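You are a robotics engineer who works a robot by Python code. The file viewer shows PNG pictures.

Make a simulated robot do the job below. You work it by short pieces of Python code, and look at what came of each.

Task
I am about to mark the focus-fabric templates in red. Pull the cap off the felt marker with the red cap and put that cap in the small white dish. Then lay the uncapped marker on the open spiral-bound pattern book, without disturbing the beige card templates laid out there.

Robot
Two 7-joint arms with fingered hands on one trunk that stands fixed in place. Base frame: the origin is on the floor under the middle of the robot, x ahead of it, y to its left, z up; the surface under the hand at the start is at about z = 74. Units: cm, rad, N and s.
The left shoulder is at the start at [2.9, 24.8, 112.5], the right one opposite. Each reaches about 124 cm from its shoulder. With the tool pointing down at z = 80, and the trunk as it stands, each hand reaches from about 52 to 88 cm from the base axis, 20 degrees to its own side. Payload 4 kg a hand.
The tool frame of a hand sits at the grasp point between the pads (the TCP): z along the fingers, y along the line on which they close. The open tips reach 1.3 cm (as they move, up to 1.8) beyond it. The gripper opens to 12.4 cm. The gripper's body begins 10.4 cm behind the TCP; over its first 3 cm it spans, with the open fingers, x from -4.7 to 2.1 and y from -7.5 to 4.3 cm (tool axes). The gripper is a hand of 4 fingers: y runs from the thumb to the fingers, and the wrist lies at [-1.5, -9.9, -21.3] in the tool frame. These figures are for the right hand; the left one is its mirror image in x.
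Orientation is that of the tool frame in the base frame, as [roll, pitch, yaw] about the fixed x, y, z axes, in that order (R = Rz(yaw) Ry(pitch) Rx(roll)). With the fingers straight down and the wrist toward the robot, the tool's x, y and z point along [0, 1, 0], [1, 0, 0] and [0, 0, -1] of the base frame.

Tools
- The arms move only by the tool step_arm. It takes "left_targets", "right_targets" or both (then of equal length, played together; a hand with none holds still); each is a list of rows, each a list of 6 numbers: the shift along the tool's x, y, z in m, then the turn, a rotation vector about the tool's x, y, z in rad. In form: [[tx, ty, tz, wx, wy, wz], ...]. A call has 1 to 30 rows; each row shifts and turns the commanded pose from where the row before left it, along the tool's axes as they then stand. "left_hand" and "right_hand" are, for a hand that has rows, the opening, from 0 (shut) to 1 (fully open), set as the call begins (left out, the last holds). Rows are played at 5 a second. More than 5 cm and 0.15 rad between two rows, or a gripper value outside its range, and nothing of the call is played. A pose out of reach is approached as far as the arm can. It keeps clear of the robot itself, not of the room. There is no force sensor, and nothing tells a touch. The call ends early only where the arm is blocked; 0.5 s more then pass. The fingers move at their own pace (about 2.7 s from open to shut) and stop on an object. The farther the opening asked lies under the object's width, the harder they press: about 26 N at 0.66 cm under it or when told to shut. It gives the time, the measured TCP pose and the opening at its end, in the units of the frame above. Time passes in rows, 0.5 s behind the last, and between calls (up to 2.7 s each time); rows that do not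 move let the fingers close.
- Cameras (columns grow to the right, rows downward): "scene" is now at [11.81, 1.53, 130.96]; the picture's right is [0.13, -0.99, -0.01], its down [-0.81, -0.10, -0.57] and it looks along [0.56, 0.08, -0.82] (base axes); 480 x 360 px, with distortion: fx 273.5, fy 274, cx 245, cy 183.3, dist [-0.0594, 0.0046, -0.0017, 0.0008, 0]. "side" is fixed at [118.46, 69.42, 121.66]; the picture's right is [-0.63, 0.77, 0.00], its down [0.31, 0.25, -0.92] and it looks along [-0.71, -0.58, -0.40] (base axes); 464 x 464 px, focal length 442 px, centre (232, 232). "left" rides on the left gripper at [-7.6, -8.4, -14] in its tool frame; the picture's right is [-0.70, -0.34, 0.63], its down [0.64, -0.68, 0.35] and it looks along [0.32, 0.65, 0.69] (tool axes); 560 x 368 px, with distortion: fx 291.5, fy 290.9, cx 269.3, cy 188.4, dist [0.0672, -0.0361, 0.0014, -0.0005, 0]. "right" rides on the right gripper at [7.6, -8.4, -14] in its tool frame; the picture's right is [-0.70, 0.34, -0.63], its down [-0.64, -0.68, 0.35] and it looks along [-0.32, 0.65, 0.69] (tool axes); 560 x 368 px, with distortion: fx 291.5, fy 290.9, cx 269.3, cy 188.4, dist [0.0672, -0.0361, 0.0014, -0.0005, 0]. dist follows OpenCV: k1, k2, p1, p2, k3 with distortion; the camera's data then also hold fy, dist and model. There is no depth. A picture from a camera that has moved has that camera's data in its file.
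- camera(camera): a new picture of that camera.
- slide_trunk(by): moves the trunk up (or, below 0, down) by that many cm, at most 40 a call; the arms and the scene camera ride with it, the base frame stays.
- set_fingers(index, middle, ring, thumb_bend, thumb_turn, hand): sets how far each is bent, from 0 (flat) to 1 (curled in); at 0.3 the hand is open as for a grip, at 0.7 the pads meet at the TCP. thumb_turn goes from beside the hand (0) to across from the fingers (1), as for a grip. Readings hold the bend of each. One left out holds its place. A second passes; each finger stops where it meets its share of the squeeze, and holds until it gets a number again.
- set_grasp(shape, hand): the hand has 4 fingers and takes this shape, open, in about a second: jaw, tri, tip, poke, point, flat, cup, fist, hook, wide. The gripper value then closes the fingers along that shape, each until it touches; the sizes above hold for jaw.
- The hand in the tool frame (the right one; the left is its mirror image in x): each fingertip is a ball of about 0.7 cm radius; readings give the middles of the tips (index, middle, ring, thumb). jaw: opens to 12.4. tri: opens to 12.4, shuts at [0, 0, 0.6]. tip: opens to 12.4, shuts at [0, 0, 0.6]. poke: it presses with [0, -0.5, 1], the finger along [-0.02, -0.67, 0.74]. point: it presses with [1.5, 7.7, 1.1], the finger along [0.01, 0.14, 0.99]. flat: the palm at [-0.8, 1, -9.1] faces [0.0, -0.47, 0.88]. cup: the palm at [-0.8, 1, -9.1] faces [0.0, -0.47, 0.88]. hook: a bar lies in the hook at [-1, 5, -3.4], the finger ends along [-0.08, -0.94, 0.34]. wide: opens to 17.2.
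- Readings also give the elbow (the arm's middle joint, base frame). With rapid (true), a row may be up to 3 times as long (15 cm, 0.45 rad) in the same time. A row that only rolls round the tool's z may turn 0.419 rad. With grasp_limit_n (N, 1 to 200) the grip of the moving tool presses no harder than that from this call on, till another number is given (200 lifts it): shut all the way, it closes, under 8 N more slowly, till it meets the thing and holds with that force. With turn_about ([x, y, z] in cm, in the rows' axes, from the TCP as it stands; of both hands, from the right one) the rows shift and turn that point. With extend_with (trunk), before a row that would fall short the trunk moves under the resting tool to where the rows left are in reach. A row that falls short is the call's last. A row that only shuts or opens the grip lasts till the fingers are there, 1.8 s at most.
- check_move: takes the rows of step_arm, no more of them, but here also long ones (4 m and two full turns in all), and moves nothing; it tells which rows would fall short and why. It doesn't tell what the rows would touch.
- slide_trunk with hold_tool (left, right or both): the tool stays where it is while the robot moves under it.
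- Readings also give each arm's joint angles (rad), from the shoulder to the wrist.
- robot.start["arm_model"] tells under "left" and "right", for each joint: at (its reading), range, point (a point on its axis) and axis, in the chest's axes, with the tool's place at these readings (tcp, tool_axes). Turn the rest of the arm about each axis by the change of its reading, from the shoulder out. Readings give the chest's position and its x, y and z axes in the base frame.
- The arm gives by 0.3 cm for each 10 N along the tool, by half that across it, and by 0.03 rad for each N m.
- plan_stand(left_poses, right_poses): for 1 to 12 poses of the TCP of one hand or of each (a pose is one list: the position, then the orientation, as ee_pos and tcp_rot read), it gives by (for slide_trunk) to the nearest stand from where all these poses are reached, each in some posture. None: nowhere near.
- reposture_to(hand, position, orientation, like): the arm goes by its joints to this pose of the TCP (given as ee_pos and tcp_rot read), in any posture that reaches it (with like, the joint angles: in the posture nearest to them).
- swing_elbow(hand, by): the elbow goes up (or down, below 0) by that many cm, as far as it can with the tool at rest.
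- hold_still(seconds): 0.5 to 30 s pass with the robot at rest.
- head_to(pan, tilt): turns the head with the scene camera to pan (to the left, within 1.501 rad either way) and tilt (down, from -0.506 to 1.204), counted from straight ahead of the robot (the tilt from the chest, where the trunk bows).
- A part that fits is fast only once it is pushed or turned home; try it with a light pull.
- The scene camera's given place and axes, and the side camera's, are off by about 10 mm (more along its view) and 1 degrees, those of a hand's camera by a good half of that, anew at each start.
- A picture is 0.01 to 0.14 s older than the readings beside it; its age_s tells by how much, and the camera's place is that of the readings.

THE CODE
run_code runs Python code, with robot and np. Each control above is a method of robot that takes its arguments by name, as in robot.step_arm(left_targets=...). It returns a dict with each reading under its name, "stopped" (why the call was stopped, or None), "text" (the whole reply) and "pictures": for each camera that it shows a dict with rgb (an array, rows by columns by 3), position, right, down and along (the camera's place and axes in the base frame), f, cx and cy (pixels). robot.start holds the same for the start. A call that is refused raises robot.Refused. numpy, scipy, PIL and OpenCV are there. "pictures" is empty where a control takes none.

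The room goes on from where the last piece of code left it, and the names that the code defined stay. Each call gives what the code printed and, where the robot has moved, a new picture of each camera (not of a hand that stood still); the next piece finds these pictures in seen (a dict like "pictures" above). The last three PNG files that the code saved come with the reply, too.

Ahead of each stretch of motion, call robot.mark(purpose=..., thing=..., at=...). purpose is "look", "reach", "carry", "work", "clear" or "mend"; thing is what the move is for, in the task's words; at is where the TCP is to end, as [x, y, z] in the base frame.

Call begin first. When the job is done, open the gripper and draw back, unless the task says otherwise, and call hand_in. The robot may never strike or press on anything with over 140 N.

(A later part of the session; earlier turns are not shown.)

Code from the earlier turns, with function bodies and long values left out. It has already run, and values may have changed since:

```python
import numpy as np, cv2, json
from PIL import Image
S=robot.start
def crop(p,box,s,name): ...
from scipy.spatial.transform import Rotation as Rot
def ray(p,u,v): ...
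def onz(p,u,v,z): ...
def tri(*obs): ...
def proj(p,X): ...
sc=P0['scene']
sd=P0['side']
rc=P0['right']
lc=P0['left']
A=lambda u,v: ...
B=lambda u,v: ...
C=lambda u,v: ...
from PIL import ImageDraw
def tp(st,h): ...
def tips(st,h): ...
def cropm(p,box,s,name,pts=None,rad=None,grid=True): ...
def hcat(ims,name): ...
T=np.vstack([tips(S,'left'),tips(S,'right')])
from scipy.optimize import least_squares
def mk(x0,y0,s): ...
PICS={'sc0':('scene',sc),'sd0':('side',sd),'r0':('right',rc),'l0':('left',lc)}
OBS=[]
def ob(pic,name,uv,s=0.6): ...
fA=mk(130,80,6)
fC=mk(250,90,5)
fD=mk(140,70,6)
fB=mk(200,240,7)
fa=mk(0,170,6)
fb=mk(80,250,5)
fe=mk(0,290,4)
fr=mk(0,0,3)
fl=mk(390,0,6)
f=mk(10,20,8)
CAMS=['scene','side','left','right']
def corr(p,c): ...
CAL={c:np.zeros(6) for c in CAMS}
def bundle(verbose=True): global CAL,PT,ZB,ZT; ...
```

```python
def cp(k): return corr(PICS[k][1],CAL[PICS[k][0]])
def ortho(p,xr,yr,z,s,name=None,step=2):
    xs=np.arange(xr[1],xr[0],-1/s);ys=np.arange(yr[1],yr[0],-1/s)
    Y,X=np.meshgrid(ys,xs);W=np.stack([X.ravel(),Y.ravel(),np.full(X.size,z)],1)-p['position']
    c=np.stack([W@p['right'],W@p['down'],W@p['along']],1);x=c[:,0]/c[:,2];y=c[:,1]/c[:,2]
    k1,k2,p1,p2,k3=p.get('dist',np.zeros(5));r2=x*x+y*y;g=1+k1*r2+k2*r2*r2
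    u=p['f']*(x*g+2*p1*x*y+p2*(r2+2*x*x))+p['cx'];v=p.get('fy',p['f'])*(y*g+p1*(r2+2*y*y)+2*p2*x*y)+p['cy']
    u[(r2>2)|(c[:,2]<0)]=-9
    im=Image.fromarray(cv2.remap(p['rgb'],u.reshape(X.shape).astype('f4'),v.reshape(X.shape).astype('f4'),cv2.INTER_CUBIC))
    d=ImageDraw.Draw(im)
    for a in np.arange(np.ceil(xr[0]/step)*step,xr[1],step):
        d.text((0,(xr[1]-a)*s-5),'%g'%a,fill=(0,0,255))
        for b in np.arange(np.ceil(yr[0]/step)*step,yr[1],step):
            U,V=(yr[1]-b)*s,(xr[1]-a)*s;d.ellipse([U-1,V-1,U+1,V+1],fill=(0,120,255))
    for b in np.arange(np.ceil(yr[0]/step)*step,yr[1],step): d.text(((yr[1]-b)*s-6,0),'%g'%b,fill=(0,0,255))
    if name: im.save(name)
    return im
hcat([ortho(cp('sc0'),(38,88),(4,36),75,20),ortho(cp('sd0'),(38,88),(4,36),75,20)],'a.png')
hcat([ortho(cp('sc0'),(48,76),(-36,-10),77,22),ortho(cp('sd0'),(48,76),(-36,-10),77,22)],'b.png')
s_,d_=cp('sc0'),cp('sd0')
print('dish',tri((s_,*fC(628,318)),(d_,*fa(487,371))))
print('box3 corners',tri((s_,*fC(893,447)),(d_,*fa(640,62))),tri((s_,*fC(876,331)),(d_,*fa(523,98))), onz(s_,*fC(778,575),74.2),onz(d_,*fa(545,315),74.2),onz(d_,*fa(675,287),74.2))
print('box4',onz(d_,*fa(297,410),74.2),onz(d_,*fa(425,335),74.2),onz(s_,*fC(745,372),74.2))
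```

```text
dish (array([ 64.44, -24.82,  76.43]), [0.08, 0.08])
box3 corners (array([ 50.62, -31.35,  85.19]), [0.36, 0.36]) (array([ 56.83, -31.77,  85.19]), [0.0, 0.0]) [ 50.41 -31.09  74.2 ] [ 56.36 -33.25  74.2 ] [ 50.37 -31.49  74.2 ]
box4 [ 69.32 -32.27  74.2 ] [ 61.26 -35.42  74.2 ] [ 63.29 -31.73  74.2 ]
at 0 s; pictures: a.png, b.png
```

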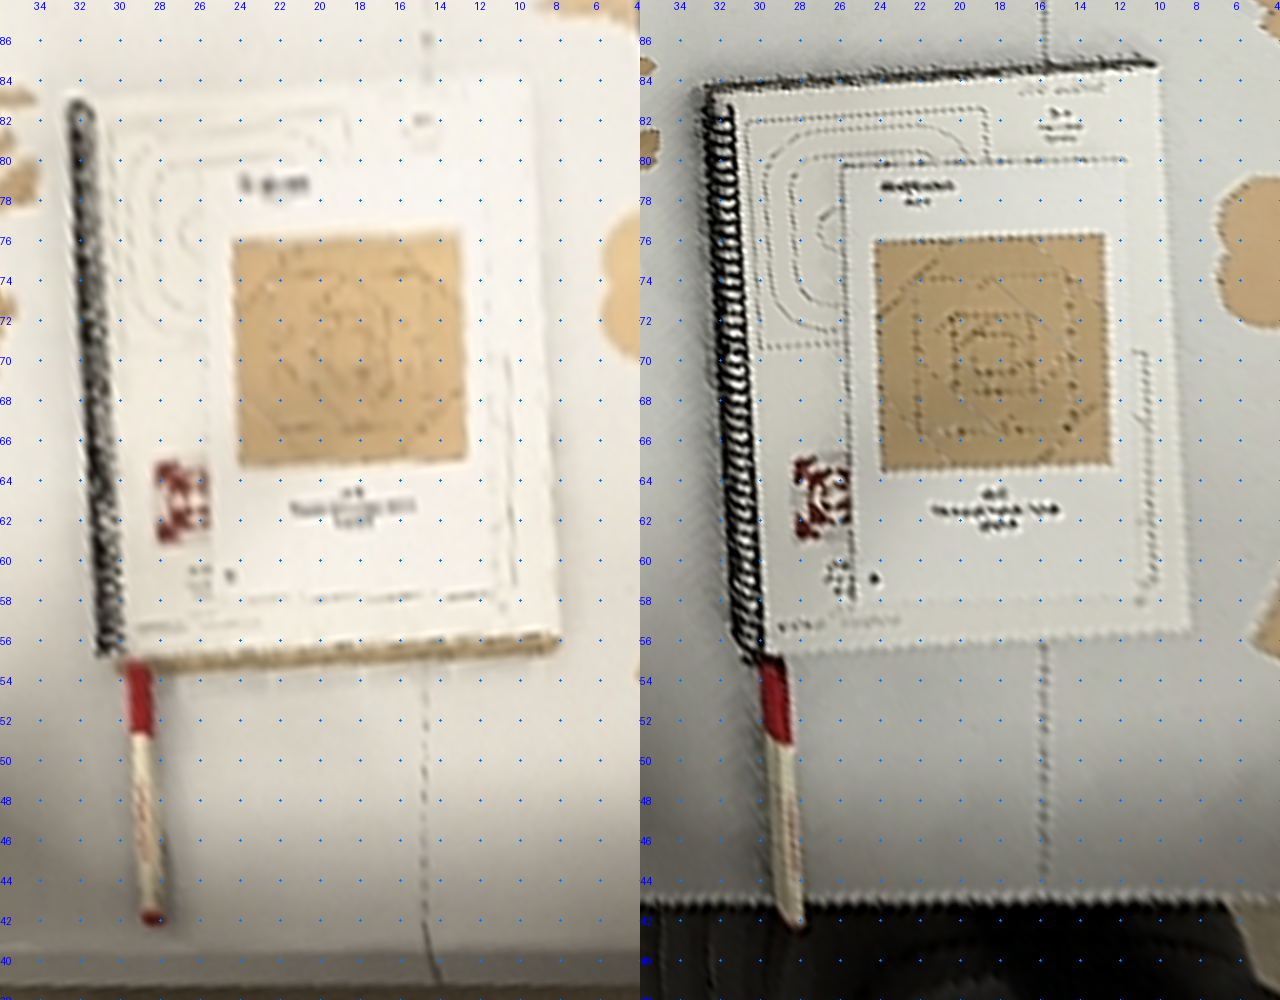

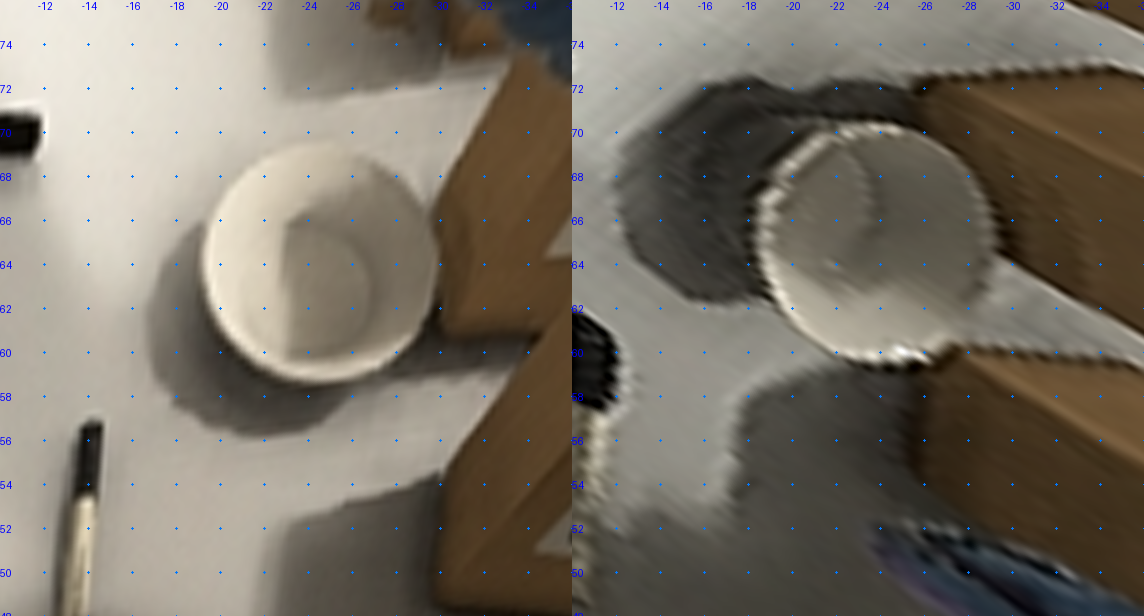

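```python
from scipy.spatial.transform import Slerp
AM=S['arm_model']
def fk(h,q,st=None):
    st=st or ST; m=AM[h];Rr=np.eye(3);t=np.zeros(3);pts=[]
    for i in range(7):
        a=np.array(m['axis'][i]);p=np.array(m['point'][i]);Ri=Rot.from_rotvec(a/np.linalg.norm(a)*(q[i]-m['at'][i])).as_matrix()
        pts.append(Rr@p+t)
        t=Rr@(p-Ri@p)+t;Rr=Rr@Ri
    Cx=np.array(st['chest axes']).T;c=np.array(st['chest position'])
    return Cx@(Rr@np.array(m['tcp'])+t)+c,Cx@Rr@np.array(m['tool_axes']).T,np.array(pts)@Cx.T+c
def ik(h,p,R,q0):
    lo,hi=np.array(AM[h]['range']).T
    def r(q):
        a,b,_=fk(h,q);return np.r_[a-p,30*Rot.from_matrix(b@R.T).as_rotvec(),.15*(q-q0),.1*((q-(lo+hi)/2)/((hi-lo)/2))**5]
    s=least_squares(r,np.clip(q0,lo+1e-3,hi-1e-3),bounds=(lo,hi));return s.x,np.linalg.norm(s.fun[:6])
ST=S
R0=np.array([[0,1,0],[1,0,0],[0,0,-1.]]).T
def Rz(d): return Rot.from_euler('z',d,degrees=True).as_matrix()
def Rx(d): return Rot.from_euler('x',d,degrees=True).as_matrix()
def Ry(d): return Rot.from_euler('y',d,degrees=True).as_matrix()
CMD={h:tp(S,h) for h in('left','right')}
def rows_of(start,poses):
    p,R=start;out=[]
    for q,Q in poses:
        out.append(list(R.T@(np.array(q)-p)/100)+list(Rot.from_matrix(R.T@Q).as_rotvec()));p,R=np.array(q,float),Q
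    return [[float(a) for a in r] for r in out]
Lg=Rz(-86.5)@R0
LP=[((46,28.7,84),Lg),((46,28.7,75.6),Lg),((46,28.7,84),Lg),((52,10,88),Rx(-20)@Rz(-90)@R0),((62,27.7,82),Lg),((62,27.7,76.3),Lg)]
RP=[((59,2,92),Rx(25)@Rz(90)@R0),((59,10,88),Rx(25)@Rz(90)@R0),((64,10,88),Rx(25)@Rz(90)@R0),((64.4,-24.8,84),Rz(20)@R0),((64.4,-24.8,76),Rz(20)@R0)]
for h,PP in(('left',LP),('right',RP)):
    q=np.array(S[h+'_joint angles'])
    for p,R in PP:
        q,e=ik(h,np.array(p),R,q);print(h,p,q,round(e,2),'elbow',fk(h,q)[2][3],'z',R[:,2])
    print(robot.check_move(**{h+'_targets':rows_of(CMD[h],PP)})['text'])
```

```text
left (46, 28.7, 84) [ 0.34  0.91 -0.13  2.32  1.59 -1.6  -0.62] 0.0 elbow [14.43 65.43 81.92] z [ 0.  0. -1.]
left (46, 28.7, 75.6) [ 0.21  0.91 -0.18  2.28  1.48 -1.48 -0.74] 0.0 elbow [10.32 65.46 80.73] z [ 0.  0. -1.]
left (46, 28.7, 84) [ 0.36  0.97 -0.18  2.32  1.61 -1.53 -0.62] 0.0 elbow [14.25 67.37 84.62] z [ 0.  0. -1.]
left (52, 10, 88) [ 0.58  0.62 -0.38  2.22  1.58 -1.42 -0.54] 0.0 elbow [26.13 53.96 76.02] z [ 0.   -0.34 -0.94]
left (62, 27.7, 82) [ 0.68  0.82 -0.44  1.96  1.54 -1.57 -0.75] 0.0 elbow [26.02 61.76 83.88] z [ 0.  0. -1.]
left (62, 27.7, 76.3) [ 0.62  0.83 -0.48  1.93  1.5  -1.49 -0.81] 0.0 elbow [24.11 62.04 82.79] z [ 0.  0. -1.]
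every row is in reach
left fingertips at the last pose, as now bent (base frame): [[61.5, 20.8, 75.9], [63.2, 20.9, 75.9], [64.9, 20.9, 76.4], [61.5, 34.6, 76.3]]
right (59, 2, 92) [ 0.76  0.39 -0.51  2.04  1.47 -1.38 -0.48] 0.0 elbow [ 35.6  -43.08  76.11] z [ 0.    0.42 -0.91]
right (59, 10, 88) [ 0.75  0.3  -0.62  1.99  1.34 -1.31 -0.48] 0.0 elbow [ 36.16 -38.05  74.49] z [ 0.    0.42 -0.91]
right (64, 10, 88) [ 0.8   0.28 -0.62  1.87  1.38 -1.31 -0.55] 0.0 elbow [ 38.32 -37.15  76.16] z [ 0.    0.42 -0.91]
right (64.4, -24.8, 84) [ 0.59  0.64 -0.34  2.17  0.73 -1.64  0.34] 0.0 elbow [ 26.25 -55.06  76.91] z [ 0.  0. -1.]
right (64.4, -24.8, 76) [ 0.48  0.66 -0.38  2.13  0.66 -1.49  0.32] 0.0 elbow [ 21.92 -55.7   74.94] z [ 0.  0. -1.]
every row is in reach
right fingertips at the last pose, as now bent (base frame): [[70.5, -21.7, 75.5], [71.1, -23.3, 75.5], [71.7, -24.9, 76.0], [57.8, -27.2, 75.9]]
at 0 s; pictures: scene, side
```

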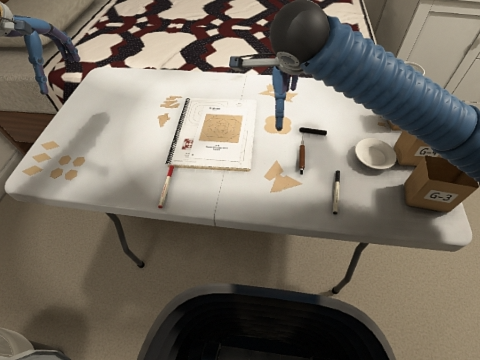

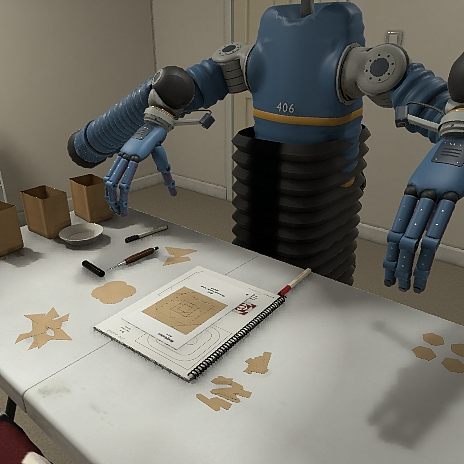

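```python
def ease(t): return t*t*(3-2*t)
def path(start,way,n=None,vmax=4.0,wmax=.125,ez=ease):
    """smooth path through waypoints (corners rounded)"""
    Ps=[np.array(start[0],float)]+[np.array(w[0],float) for w in way];Rs=Rot.from_matrix([start[1]]+[w[1] for w in way])
    seg=[max(np.linalg.norm(Ps[i+1]-Ps[i])/vmax,(Rs[i].inv()*Rs[i+1]).magnitude()/wmax,1e-3) for i in range(len(way))]
    s=np.r_[0,np.cumsum(seg)];n=n or max(2,int(np.ceil(s[-1]*1.45)))
    from scipy.interpolate import PchipInterpolator as PI
    fp=PI(s,np.array(Ps));rv=PI(s,np.array([(Rs[0].inv()*r).as_rotvec() for r in Rs]))
    return [(fp(u),(Rs[0]*Rot.from_rotvec(rv(u))).as_matrix()) for u in ez(np.arange(1,n+1)/n)*s[-1]]
def show(r,hs=('left','right')):
    print('t',r['clock'],'stopped',r['stopped'],'chest',r.get('chest position'))
    for h in hs:
        if h+'_ee_pos' not in r: continue
        p,R=tp(r,h)
        print(h,p,'err',p-CMD[h][0],np.degrees(Rot.from_matrix(R@CMD[h][1].T).as_rotvec()),'gap',r[h+'_finger_gap'],'elbow',r[h+'_elbow'],'q',r[h+'_joint angles'])
        print('   tips',r[h+'_fingertips'],'bend',r[h+'_bend'])
def go(left=None,right=None,**kw):
    global ST
    a={}
    for h,P in(('left',left),('right',right)):
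        if P is not None: a[h+'_targets']=rows_of(CMD[h],P)
    r=robot.step_arm(**a,**kw)
    for h,P in(('left',left),('right',right)):
        if P is not None: CMD[h]=(np.array(P[-1][0],float),P[-1][1])
    ST={**ST,**r};show(r,[h for h,P in(('left',left),('right',right)) if P is not None]);return r
def simik(h,q,poses):
    q=np.array(q,float);out=[]
    for p,R in poses:
        for it in range(4):
            a,b,_=fk(h,q);e=np.r_[(p-a)/100,Rot.from_matrix(R@b.T).as_rotvec()]
            J=np.zeros((6,7))
            for i in range(7):
                d=q.copy();d[i]+=1e-4;a2,b2,_=fk(h,d);J[:,i]=np.r_[(a2-a)/100,Rot.from_matrix(b2@b.T).as_rotvec()]/1e-4
            q=q+np.linalg.pinv(J)@e
        out.append(q.copy())
    return out
tgt=(np.array([46,28.7,82.5]),Lg)
P=path(CMD['left'],[tgt]);print(len(P))
qs=simik('left',S['left_joint angles'],P);print('pred',qs[-1],fk('left',qs[-1])[2][3])
robot.mark(purpose='reach',thing='felt marker with the red cap',at=[46,28.7,75.6])
r=robot.set_grasp(shape='tri',hand='left');show(r,['left'])
r=go(left=P,left_hand=0.3)
```

```text
18
pred [ 0.31  0.91 -0.14  2.32  1.56 -1.58 -0.64] [13.59 65.43 81.63]
t 0.9 stopped None chest [-0.53, 0.29, 112.6]
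left [64.4  55.95 95.44] err [ 0.03 -0.01 -0.03] [0. 0. 0.] gap 12.39 elbow [15.87, 69.95, 90.33] q [0.492, 1.052, 0.052, 1.99, 1.025, -1.585, 0.335]
   tips [[-0.93, 6.87, 0.43], [0.95, 6.87, 0.52], [2.4, -1.0, -6.41], [0.0, -6.89, 0.11]] bend [0.3, 0.3, 0.94, 0.3, 0.98]
t 5.6 stopped None chest [-0.68, 0.3, 112.79]
left [45.86 28.71 82.48] err [-0.14  0.01 -0.02] [-0.08 -0.12  0.05] gap 3.74 elbow [13.51, 65.31, 81.71] q [0.309, 0.909, -0.131, 2.332, 1.564, -1.578, -0.632]
   tips [[-0.8, 2.53, 0.52], [0.85, 2.64, 0.53], [2.37, -1.0, -6.62], [0.03, -2.64, 0.68]] bend [0.58, 0.58, 0.95, 0.58, 1.0]
at 6 s; pictures: scene, left, side
```

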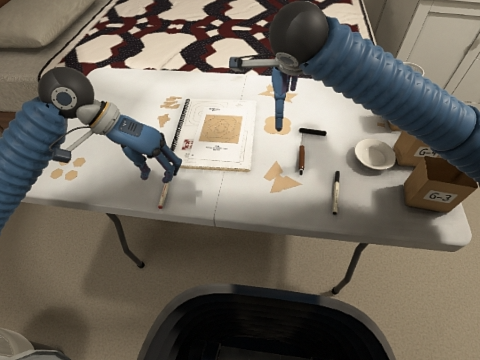

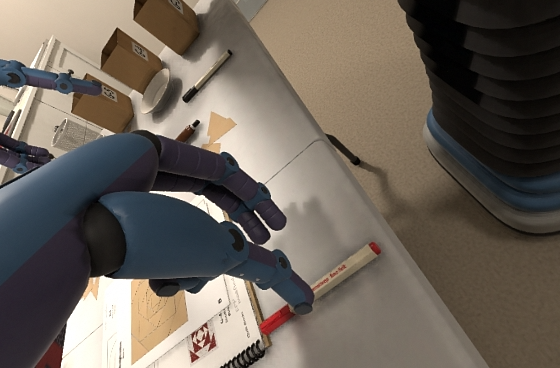

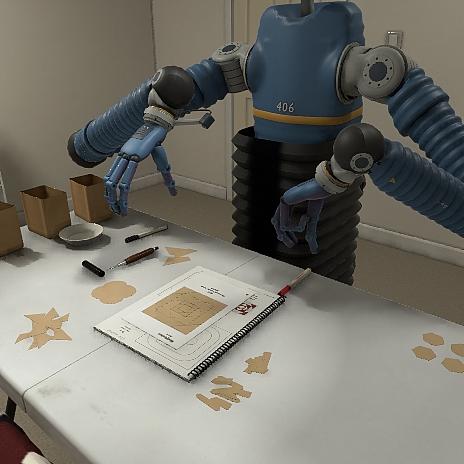

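```python
PICS['l1']=('left',seen['left']);PICS['sc1']=('scene',seen['scene']);PICS['sd1']=('side',seen['side']);ST1=dict(ST)
T1=tips(ST,'left')[[0,1,3]]
cropm(cp('l1'),(230,190,400,368),6,'a.png',np.vstack([T1]),.7)
cropm(cp('l1'),(130,30,290,180),6,'b.png',np.array([PT[k] for k in('T_tri1','T_tri2','T_tri3')]))
hcat([cropm(cp('sc1'),(130,140,200,215),8,None,T1,.7),cropm(cp('sd1'),(260,205,335,300),7,None,T1,.7)],'c.png')
print(proj(cp('l1'),[PT[k] for k in('m_rear','m_bound','B_nl','B_nr')]))
print(seen['scene']['position'],seen['scene']['along'])
```

```text
[[375.65 247.49]
 [289.6  309.99]
 [187.1  320.31]
 [176.43 238.72]]
[ 11.74   1.42 131.1 ] [ 0.57  0.08 -0.82]
at 6 s; pictures: a.png, b.png, c.png
```

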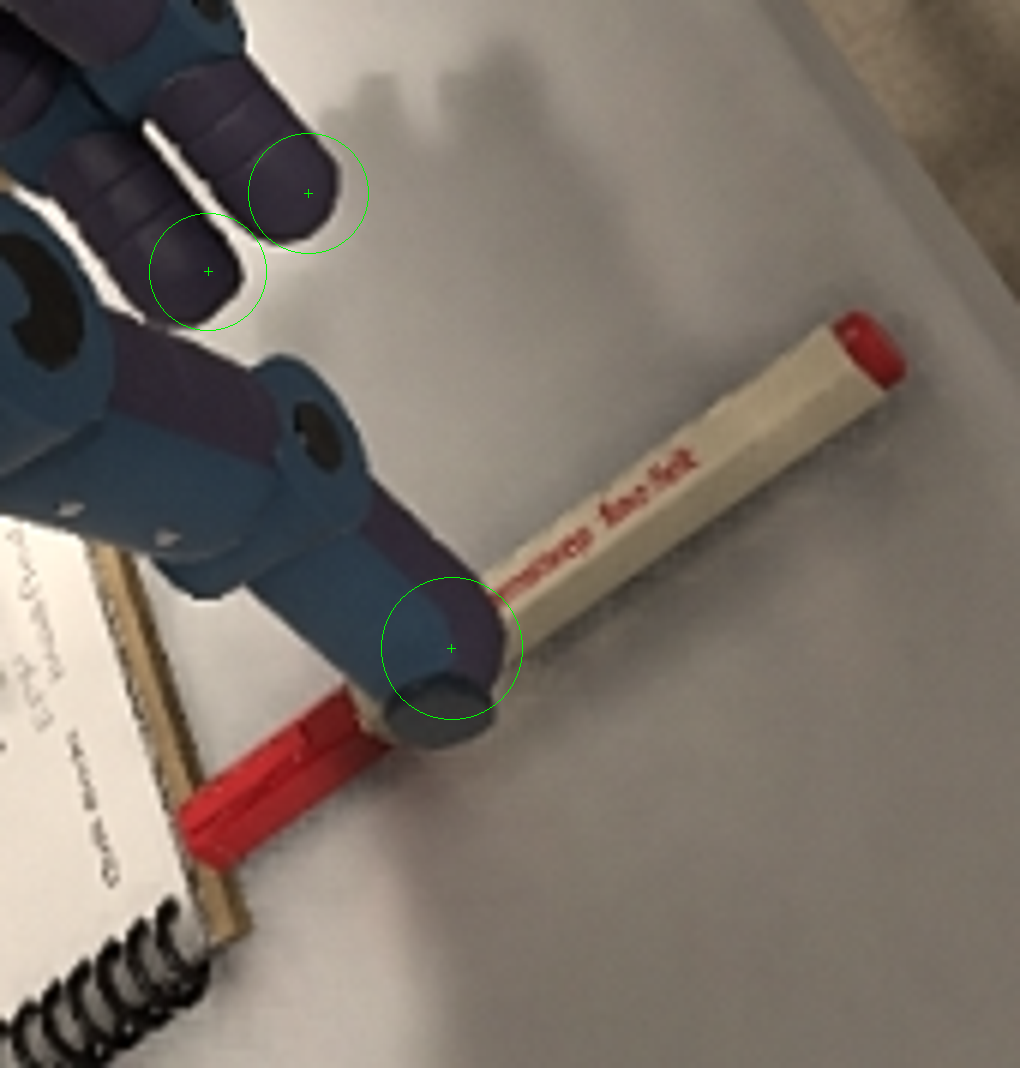

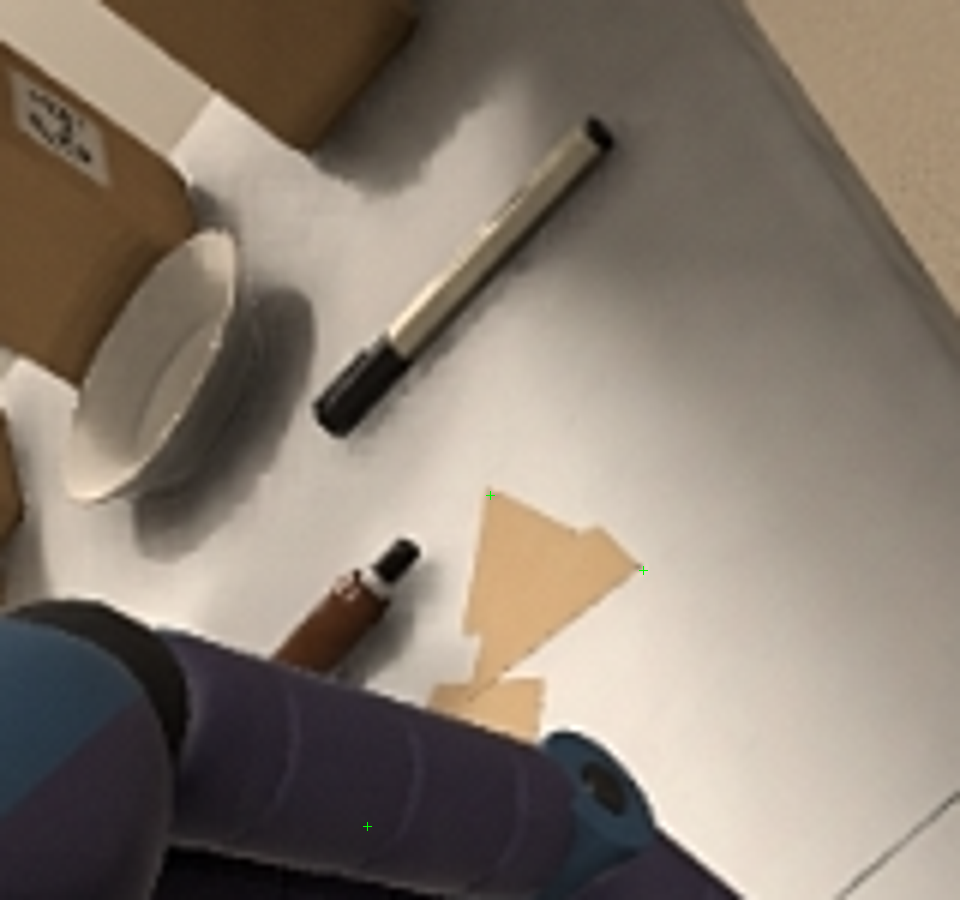

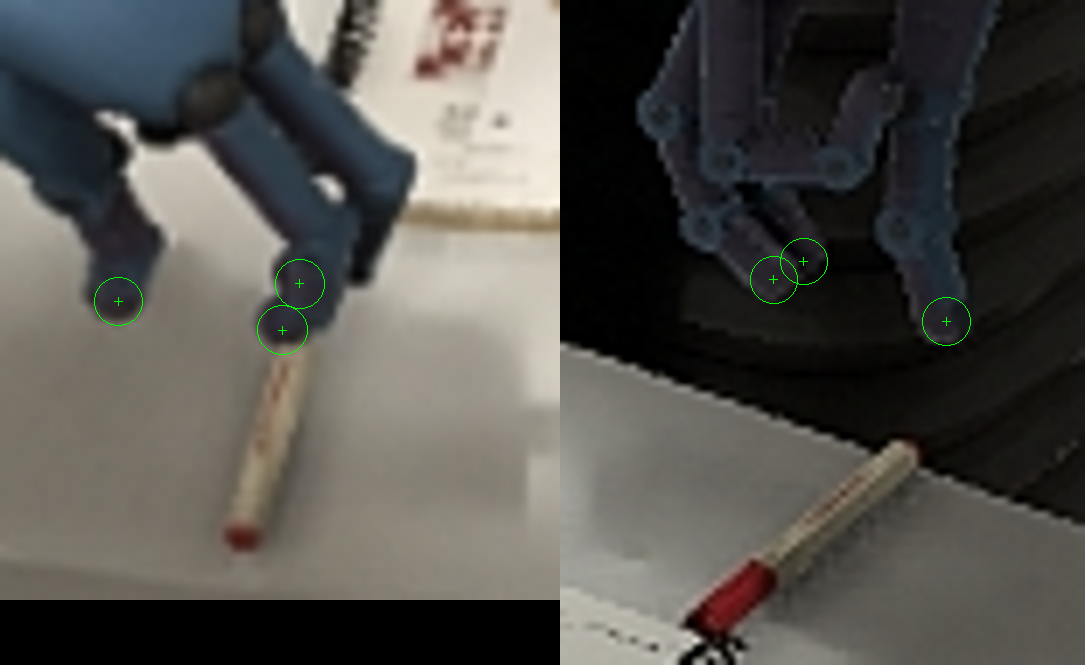

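```python
f=mk(230,190,6)
ob('l1',T1[0],f(283,188),1.2);ob('l1',T1[1],f(183,270),1.2);ob('l1',T1[2],f(435,660),2)
ob('l1','m_rear',f(872,350),.8);ob('l1','m_bound',f(366,716),1.5)
ob('l1','m_cap',f(203,840),1);ob('sc0','m_cap',fA(251,517),1)
f=mk(130,30,6);ob('l1','T_tri2',f(488,486));ob('l1','T_tri3',f(645,569))
ob('l1','bm_rear',f(598,133));ob('sc0','bm_rear',fC(425,612));ob('sd0','bm_rear',fa(1001,341))
ob('l1','bm_bound',f(398,350));ob('sc0','bm_bound',fC(437,456));ob('sd0','bm_bound',fa(834,402))
f=mk(130,140,8);ob('sc1',T1[2],f(114,293),.8);ob('sc1',T1[0],f(282,320),1);ob('sc1','m_rear',f(243,537),.8)
f=mk(260,205,7);ob('sd1',T1[2],f(942-560,318),.8);ob('sd1',T1[1],f(770-560,273),.8)
cropm(cp('l1'),(110,240,280,368),7,'a.png',np.array([PT[k] for k in('B_nl','B_nr','B_fl')]))
bundle()
```

```text
big l1 [45.22 26.13 81.96] [2.38 0.81]
big l1 [46.87 26.13 81.96] [2.35 0.2 ]
rms 0.5537490160020117 zt 74.20178803463064 zb 75.10310721941251 sd [0.1 0.1]
scene [-0.5  -1.06 -0.52] [-0.07 -0.75  0.13]
side [ 0.56  0.08 -0.48] [-0.37 -0.43 -0.14]
left [ 0.29 -0.31 -0.98] [-0.1   0.05  0.06]
right [ 0.43 -0.45 -0.86] [-0.04  0.02 -0.08]
B_fl [76.02 24.4  75.08]
B_fr [76.3  12.95 75.11]
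B_nl [64.53 23.94 75.11]
B_nr [64.89 12.66 75.11]
T_a [70.17 36.57 74.19]
T_b [69.63 37.64 74.21]
T_c [75.86 38.09 74.2 ]
T_d [84.17 34.64 74.2 ]
T_star1 [88.67  9.58 74.21]
T_star2 [90.46 -3.97 74.2 ]
T_star3 [85.53 -2.06 74.23]
T_tri1 [60.68  1.34 74.2 ]
T_tri2 [53.6  -5.75 74.21]
T_tri3 [49.98  2.21 74.18]
bk_fr [84.58  9.81 74.72]
bk_nr [56.38  8.01 74.74]
blk1 [72.44 -5.12 74.89]
bm_bound [ 54.88 -14.34  74.85]
bm_rear [ 45.84 -13.48  74.86]
frame_fl [81.83 30.7  74.98]
frame_fr [82.57 18.82 74.94]
m_bound [51.22 29.02 74.9 ]
m_cap [54.73 29.24 74.75]
m_rear [42.14 28.45 74.85]
sheet_fl [79.7  25.92 75.04]
at 6 s; pictures: a.png
```

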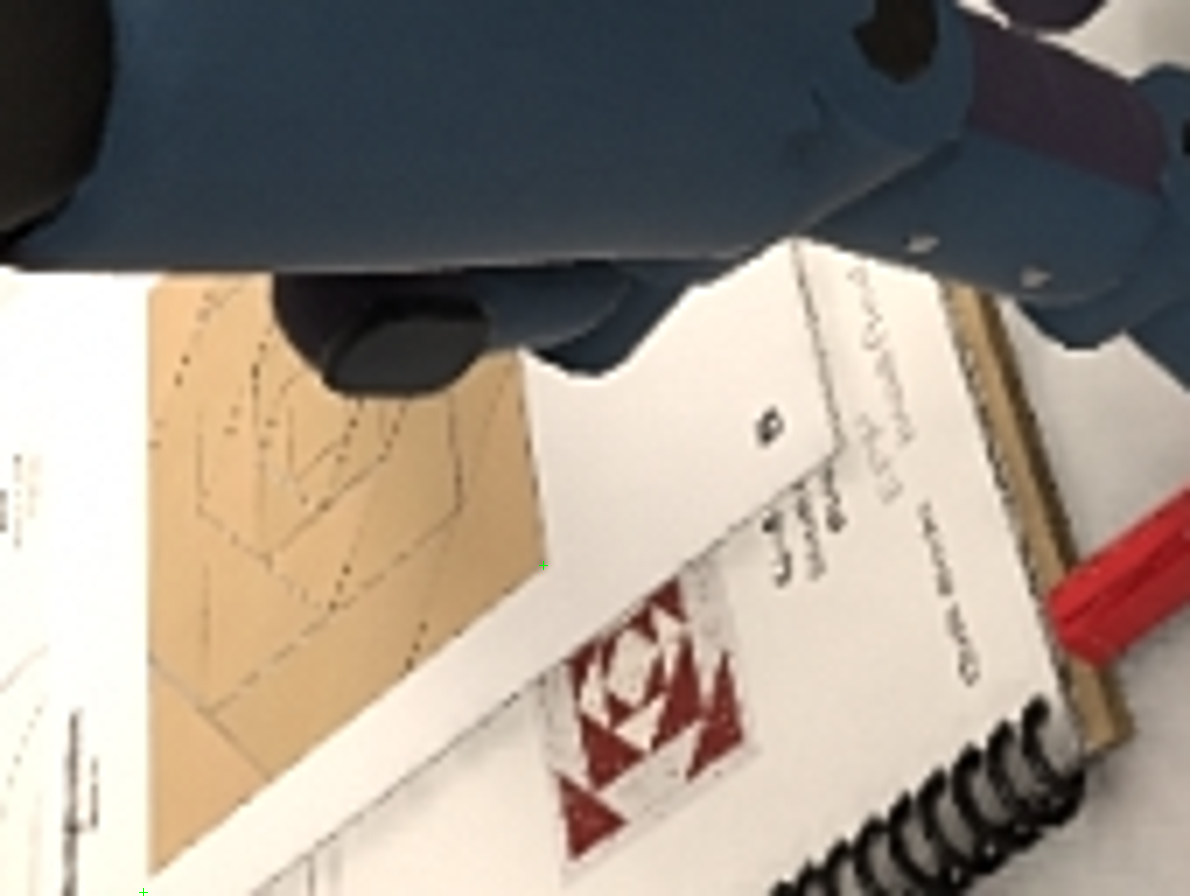

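```python
f=mk(110,240,7);ob('l1','B_nl',f(549,566));ob('l1','B_fl',f(149,880),.8);ob('l1','sheet_nl',f(843,453));ob('sd0','sheet_nl',fb(872,212),1.5)
ob('l1','redpic',f(570,858),.8);ob('sd0','redpic',fB(306,524),1);ob('sc0','redpic',fA(311,414),1)
bundle(False);print(ZT,ZB,{k:PT[k] for k in('m_rear','m_bound','m_cap','sheet_nl','redpic','frame_fl')},CAL['left'])
ortho(cp('l1'),(40,58),(24,34),74.8,55,'a.png',1)
ortho(cp('l1'),(54,78),(20,34),74.95,42,'b.png',1)
```

```text
74.17784911648741 75.06067544388824 {'m_rear': array([42.15, 28.46, 74.84]), 'm_bound': array([51.23, 29.03, 74.91]), 'm_cap': array([54.76, 29.24, 74.75]), 'sheet_nl': array([57.81, 25.46, 75.07]), 'redpic': array([64.79, 28.19, 74.94]), 'frame_fl': array([81.79, 30.7 , 74.95])} [ 0.3  -0.34 -1.01 -0.    0.    0.  ]
at 6 s; pictures: a.png, b.png
```

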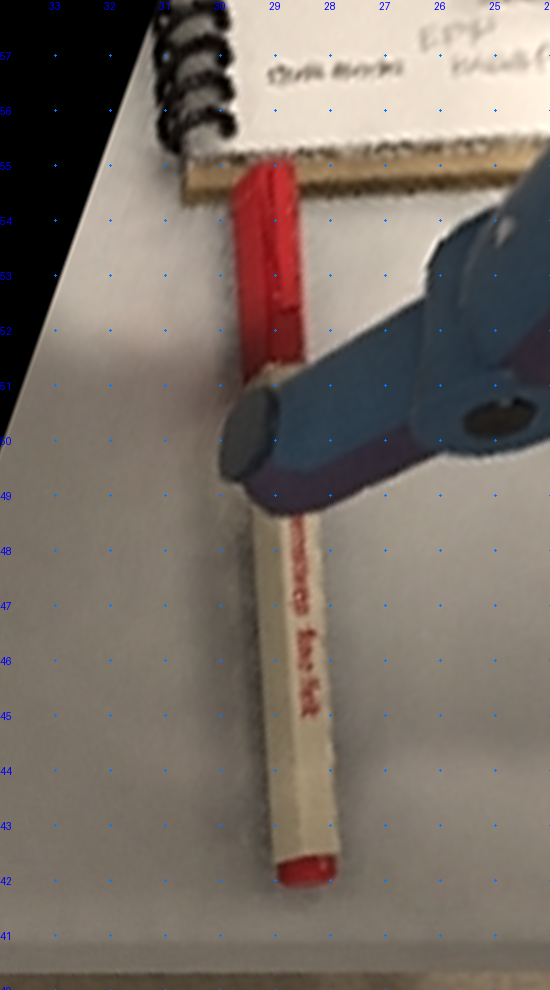

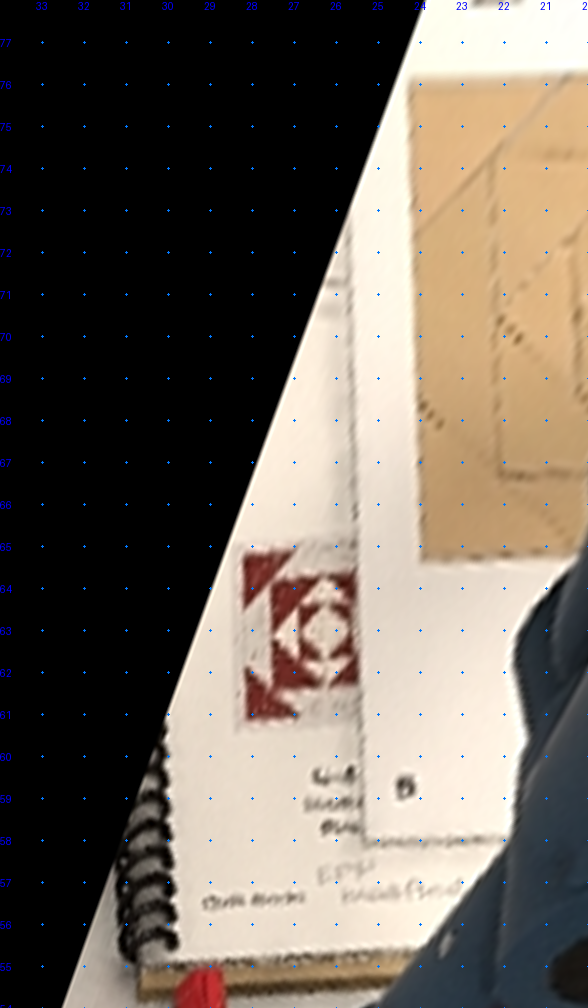

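```python
robot.mark(purpose='reach',thing='felt marker with the red cap',at=[46.3,28.72,75.5])
r=go(left=path(CMD['left'],[((46.35,28.72,75.52),Lg)],n=7),left_hand=0.23)
r=go(left=[CMD['left']],left_hand=0.0)
```

```text
t 7.4 stopped None chest [-0.63, 0.28, 112.51]
left [46.24 28.75 75.49] err [-0.11  0.03 -0.03] [-0.08 -0.12  0.05] gap 2.76 elbow [10.49, 64.93, 79.95] q [0.208, 0.888, -0.162, 2.286, 1.47, -1.511, -0.735]
   tips [[-0.85, 2.13, 0.5], [0.85, 2.15, 0.49], [2.4, -1.07, -6.67], [-0.01, -2.21, 0.67]] bend [0.61, 0.61, 0.95, 0.61, 1.0]
t 8.9 stopped None chest [-0.64, 0.28, 112.51]
left [46.24 28.76 75.53] err [-0.11  0.04  0.01] [-0.08 -0.12  0.05] gap 0.49 elbow [10.49, 64.93, 79.95] q [0.209, 0.888, -0.161, 2.286, 1.47, -1.511, -0.735]
   tips [[-0.82, 0.91, 0.46], [0.91, 0.83, 0.49], [2.39, -0.99, -6.9], [-0.04, -1.07, 0.73]] bend [0.7, 0.69, 0.96, 0.68, 1.0]
at 9 s; pictures: scene, left, side
```

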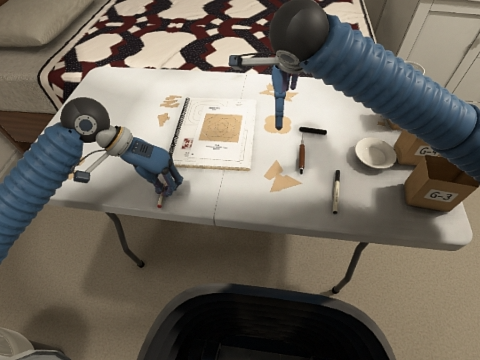

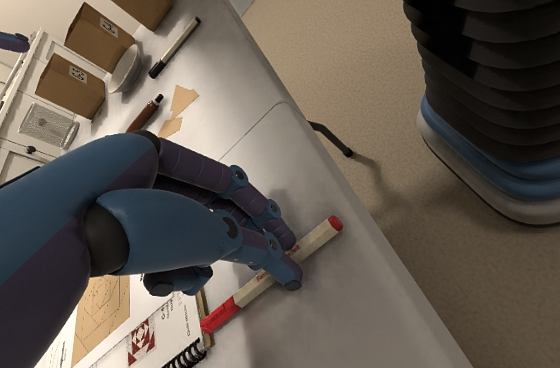

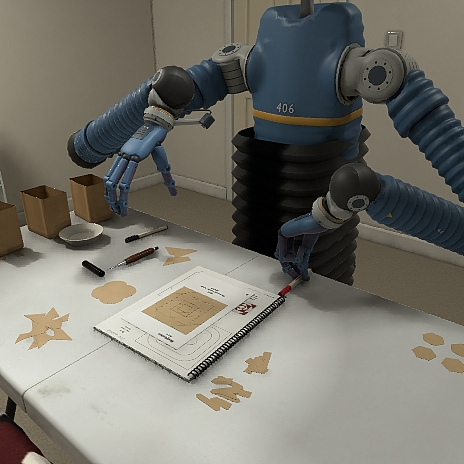

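```python
PICS['l2']=('left',seen['left']);PICS['sc2']=('scene',seen['scene']);PICS['sd2']=('side',seen['side']);ST2=dict(ST)
T2=tips(ST,'left')[[0,1,3]]
cropm(cp('l2'),(190,190,350,345),7,'a.png',np.vstack([T2]),.7)
hcat([cropm(cp('sc2'),(135,160,195,215),10,None),cropm(cp('sd2'),(265,245,325,300),10,None)],'b.png')
ortho(cp('l2'),(40,58),(24,34),74.8,55,'c.png',1)
print(T2)
```

```text
[[45.48 27.8  75.07]
 [47.2  27.99 75.04]
 [46.14 29.82 74.8 ]]
at 9 s; pictures: a.png, b.png, c.png
```

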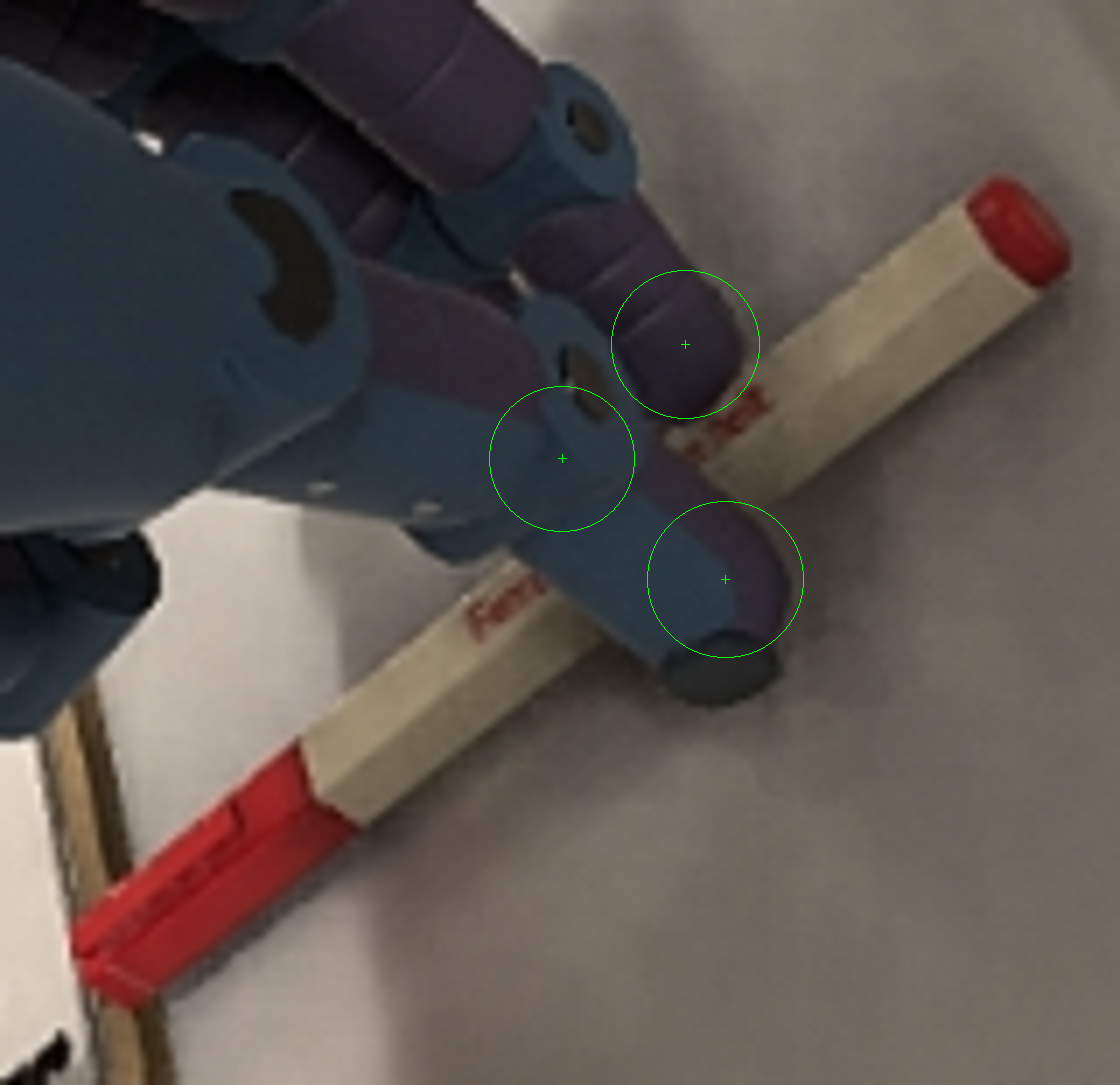

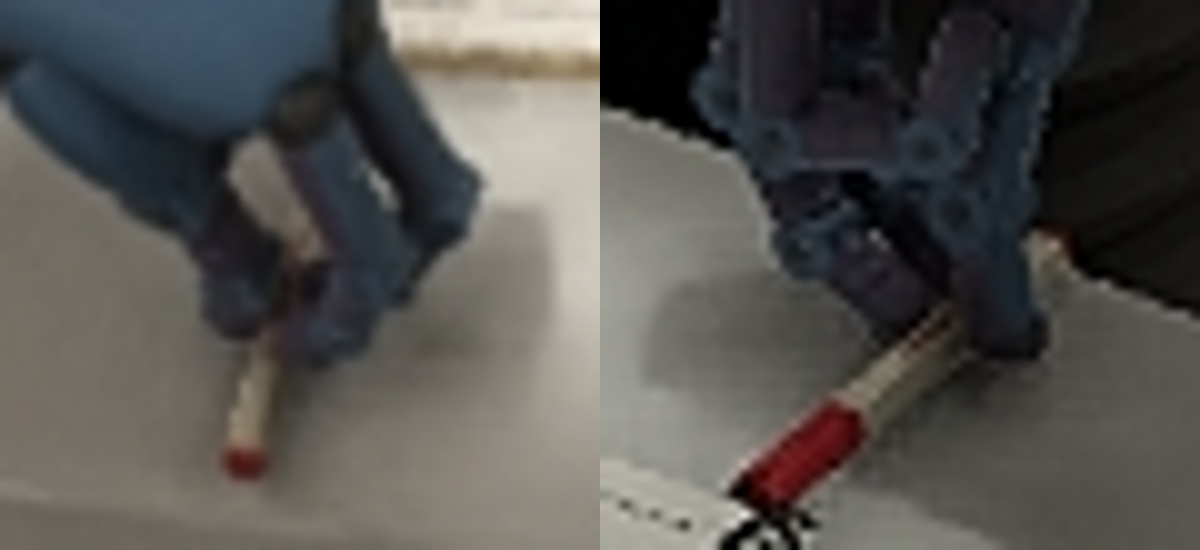

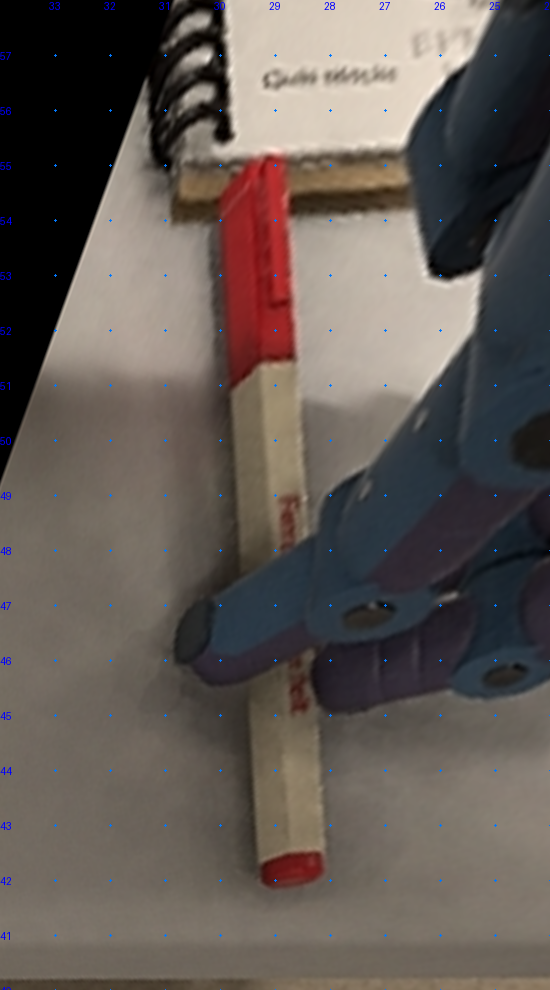

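```python
robot.mark(purpose='carry',thing='felt marker with the red cap',at=[46.3,28.5,80.5])
r=go(left=path(CMD['left'],[((46.3,28.5,80.5),Lg)],n=6))
PICS['l3']=('left',r['pictures']['left']) if 'left' in r['pictures'] else None
print(r['pictures'].keys())
```

```text
t 10.6 stopped None chest [-0.57, 0.26, 112.57]
left [46.09 28.54 80.73] err [-0.21  0.04  0.23] [-0.08 -0.12  0.05] gap 0.19 elbow [12.66, 65.39, 81.18] q [0.288, 0.899, -0.147, 2.32, 1.532, -1.562, -0.656]
   tips [[-0.91, 0.62, 0.51], [0.8, 0.79, 0.52], [2.43, -0.74, -7.37], [0.04, -0.93, 0.6]] bend [0.7, 0.69, 0.99, 0.68, 1.0]
dict_keys([])
at 11 s; pictures: scene, left, side
```

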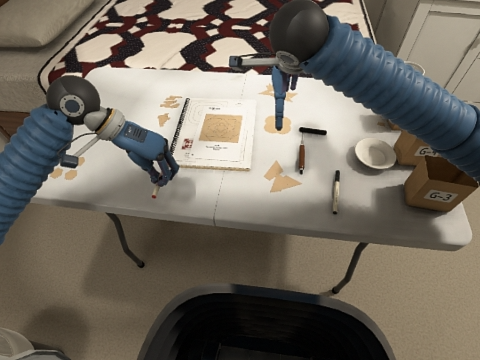

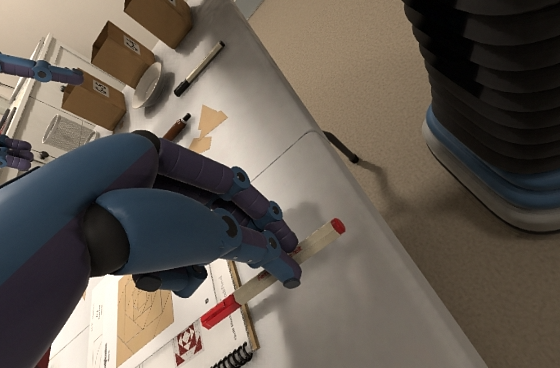

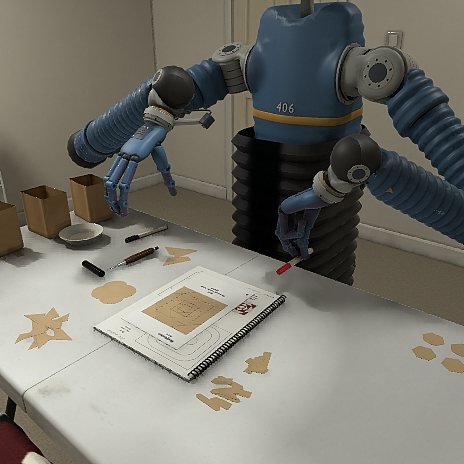

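```python
def snap(i):
    for k,c in(('l','left'),('r','right'),('sc','scene'),('sd','side')):
        if c in seen: PICS[k+str(i)]=(c,seen[c])
    globals()['ST%d'%i]=dict(ST)
snap(3)
T3=tips(ST,'left')[[0,1,3]]
cropm(cp('l3'),(190,190,350,345),7,'a.png',np.vstack([T3]),.7)
hcat([cropm(cp('sc3'),(135,150,195,210),10,None),cropm(cp('sd3'),(265,225,325,285),10,None)],'b.png')
```

```text
at 11 s; pictures: a.png, b.png
```

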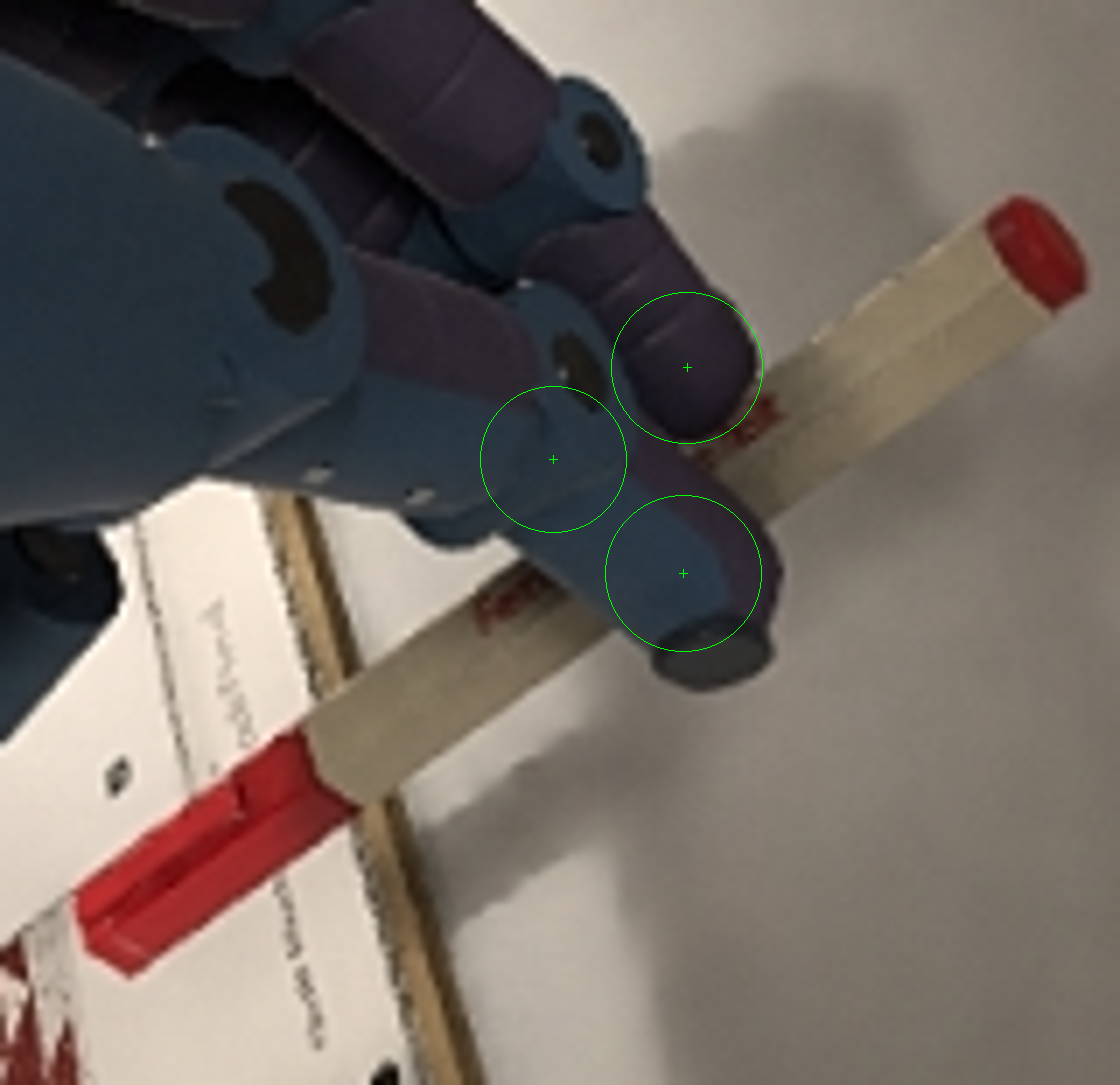

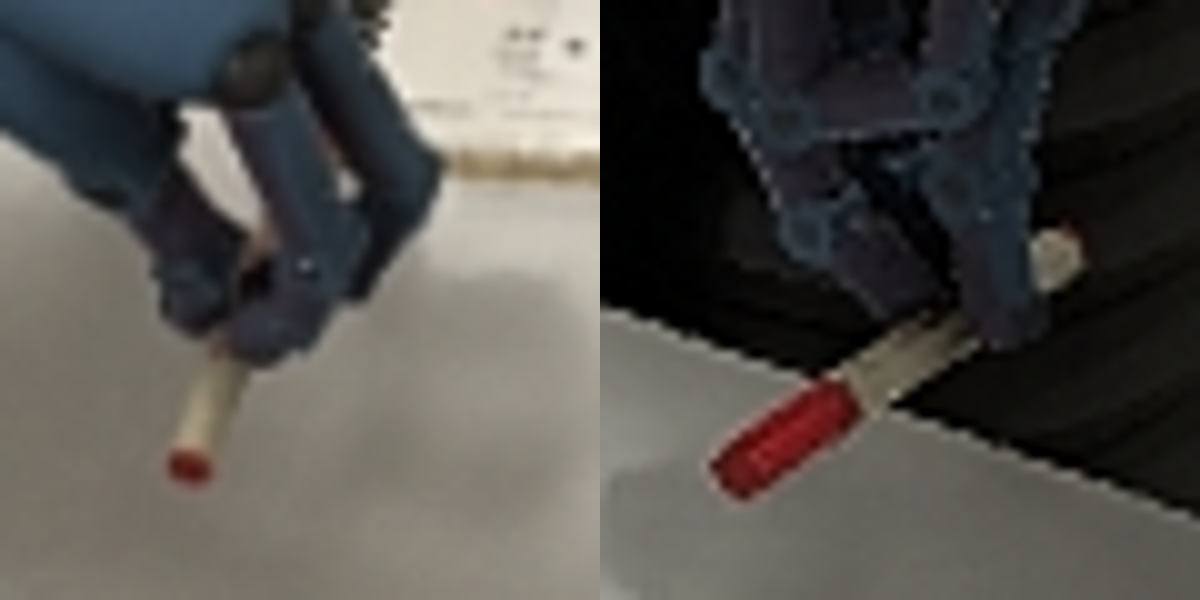

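```python
f=mk(190,190,7);g=mk(135,150,10);h_=mk(265,225,10)
p,R=tp(ST,'left')
for n,o in [('rear',[('l3',f(1038,253)),('sc3',g(190,466)),('sd3',h_(1062-600,250))]),('bound',[('l3',f(330,768)),('sd3',h_(845-600,400))]),('cap',[('l3',f(108,943)),('sd3',h_(730-600,478))])]:
    X,e=tri(*[(cp(k),*uv) for k,uv in o]);print(n,X,e,'tool',R.T@(X-p))
print(ST['left_fingertips'])
p2,R2=tp(ST2,'left')
for n,uv in[('rear',(1020,231)),('bound',(328,783)),('cap',(103,975))]:
    X=onz(cp('l2'),*f(*uv),74.78);print(n,X,R2.T@(X-p2))
for i in range(3):
    r=robot.camera(camera='left');print({k:r[k] for k in r if 'left' in k})
```

```text
rear [42.01 28.48 79.57] [0.11, 0.04, 0.08] tool [-4.08 -0.2   1.15]
bound [50.98 28.77 79.73] [0.06, 0.06] tool [4.89 0.07 1.01]
cap [54.82 28.71 79.5 ] [0.15, 0.15] tool [8.72 0.36 1.24]
[[-0.91, 0.62, 0.51], [0.8, 0.79, 0.52], [2.43, -0.74, -7.37], [0.04, -0.93, 0.6]]
rear [42.19 28.69 74.78] [-4.05 -0.18  0.74]
bound [51.22 29.21 74.78] [ 5.   -0.14  0.76]
cap [54.78 29.51 74.78] [ 8.57 -0.22  0.77]
{}
{}
{}
at 11 s; pictures: none, as the robot has not moved
```

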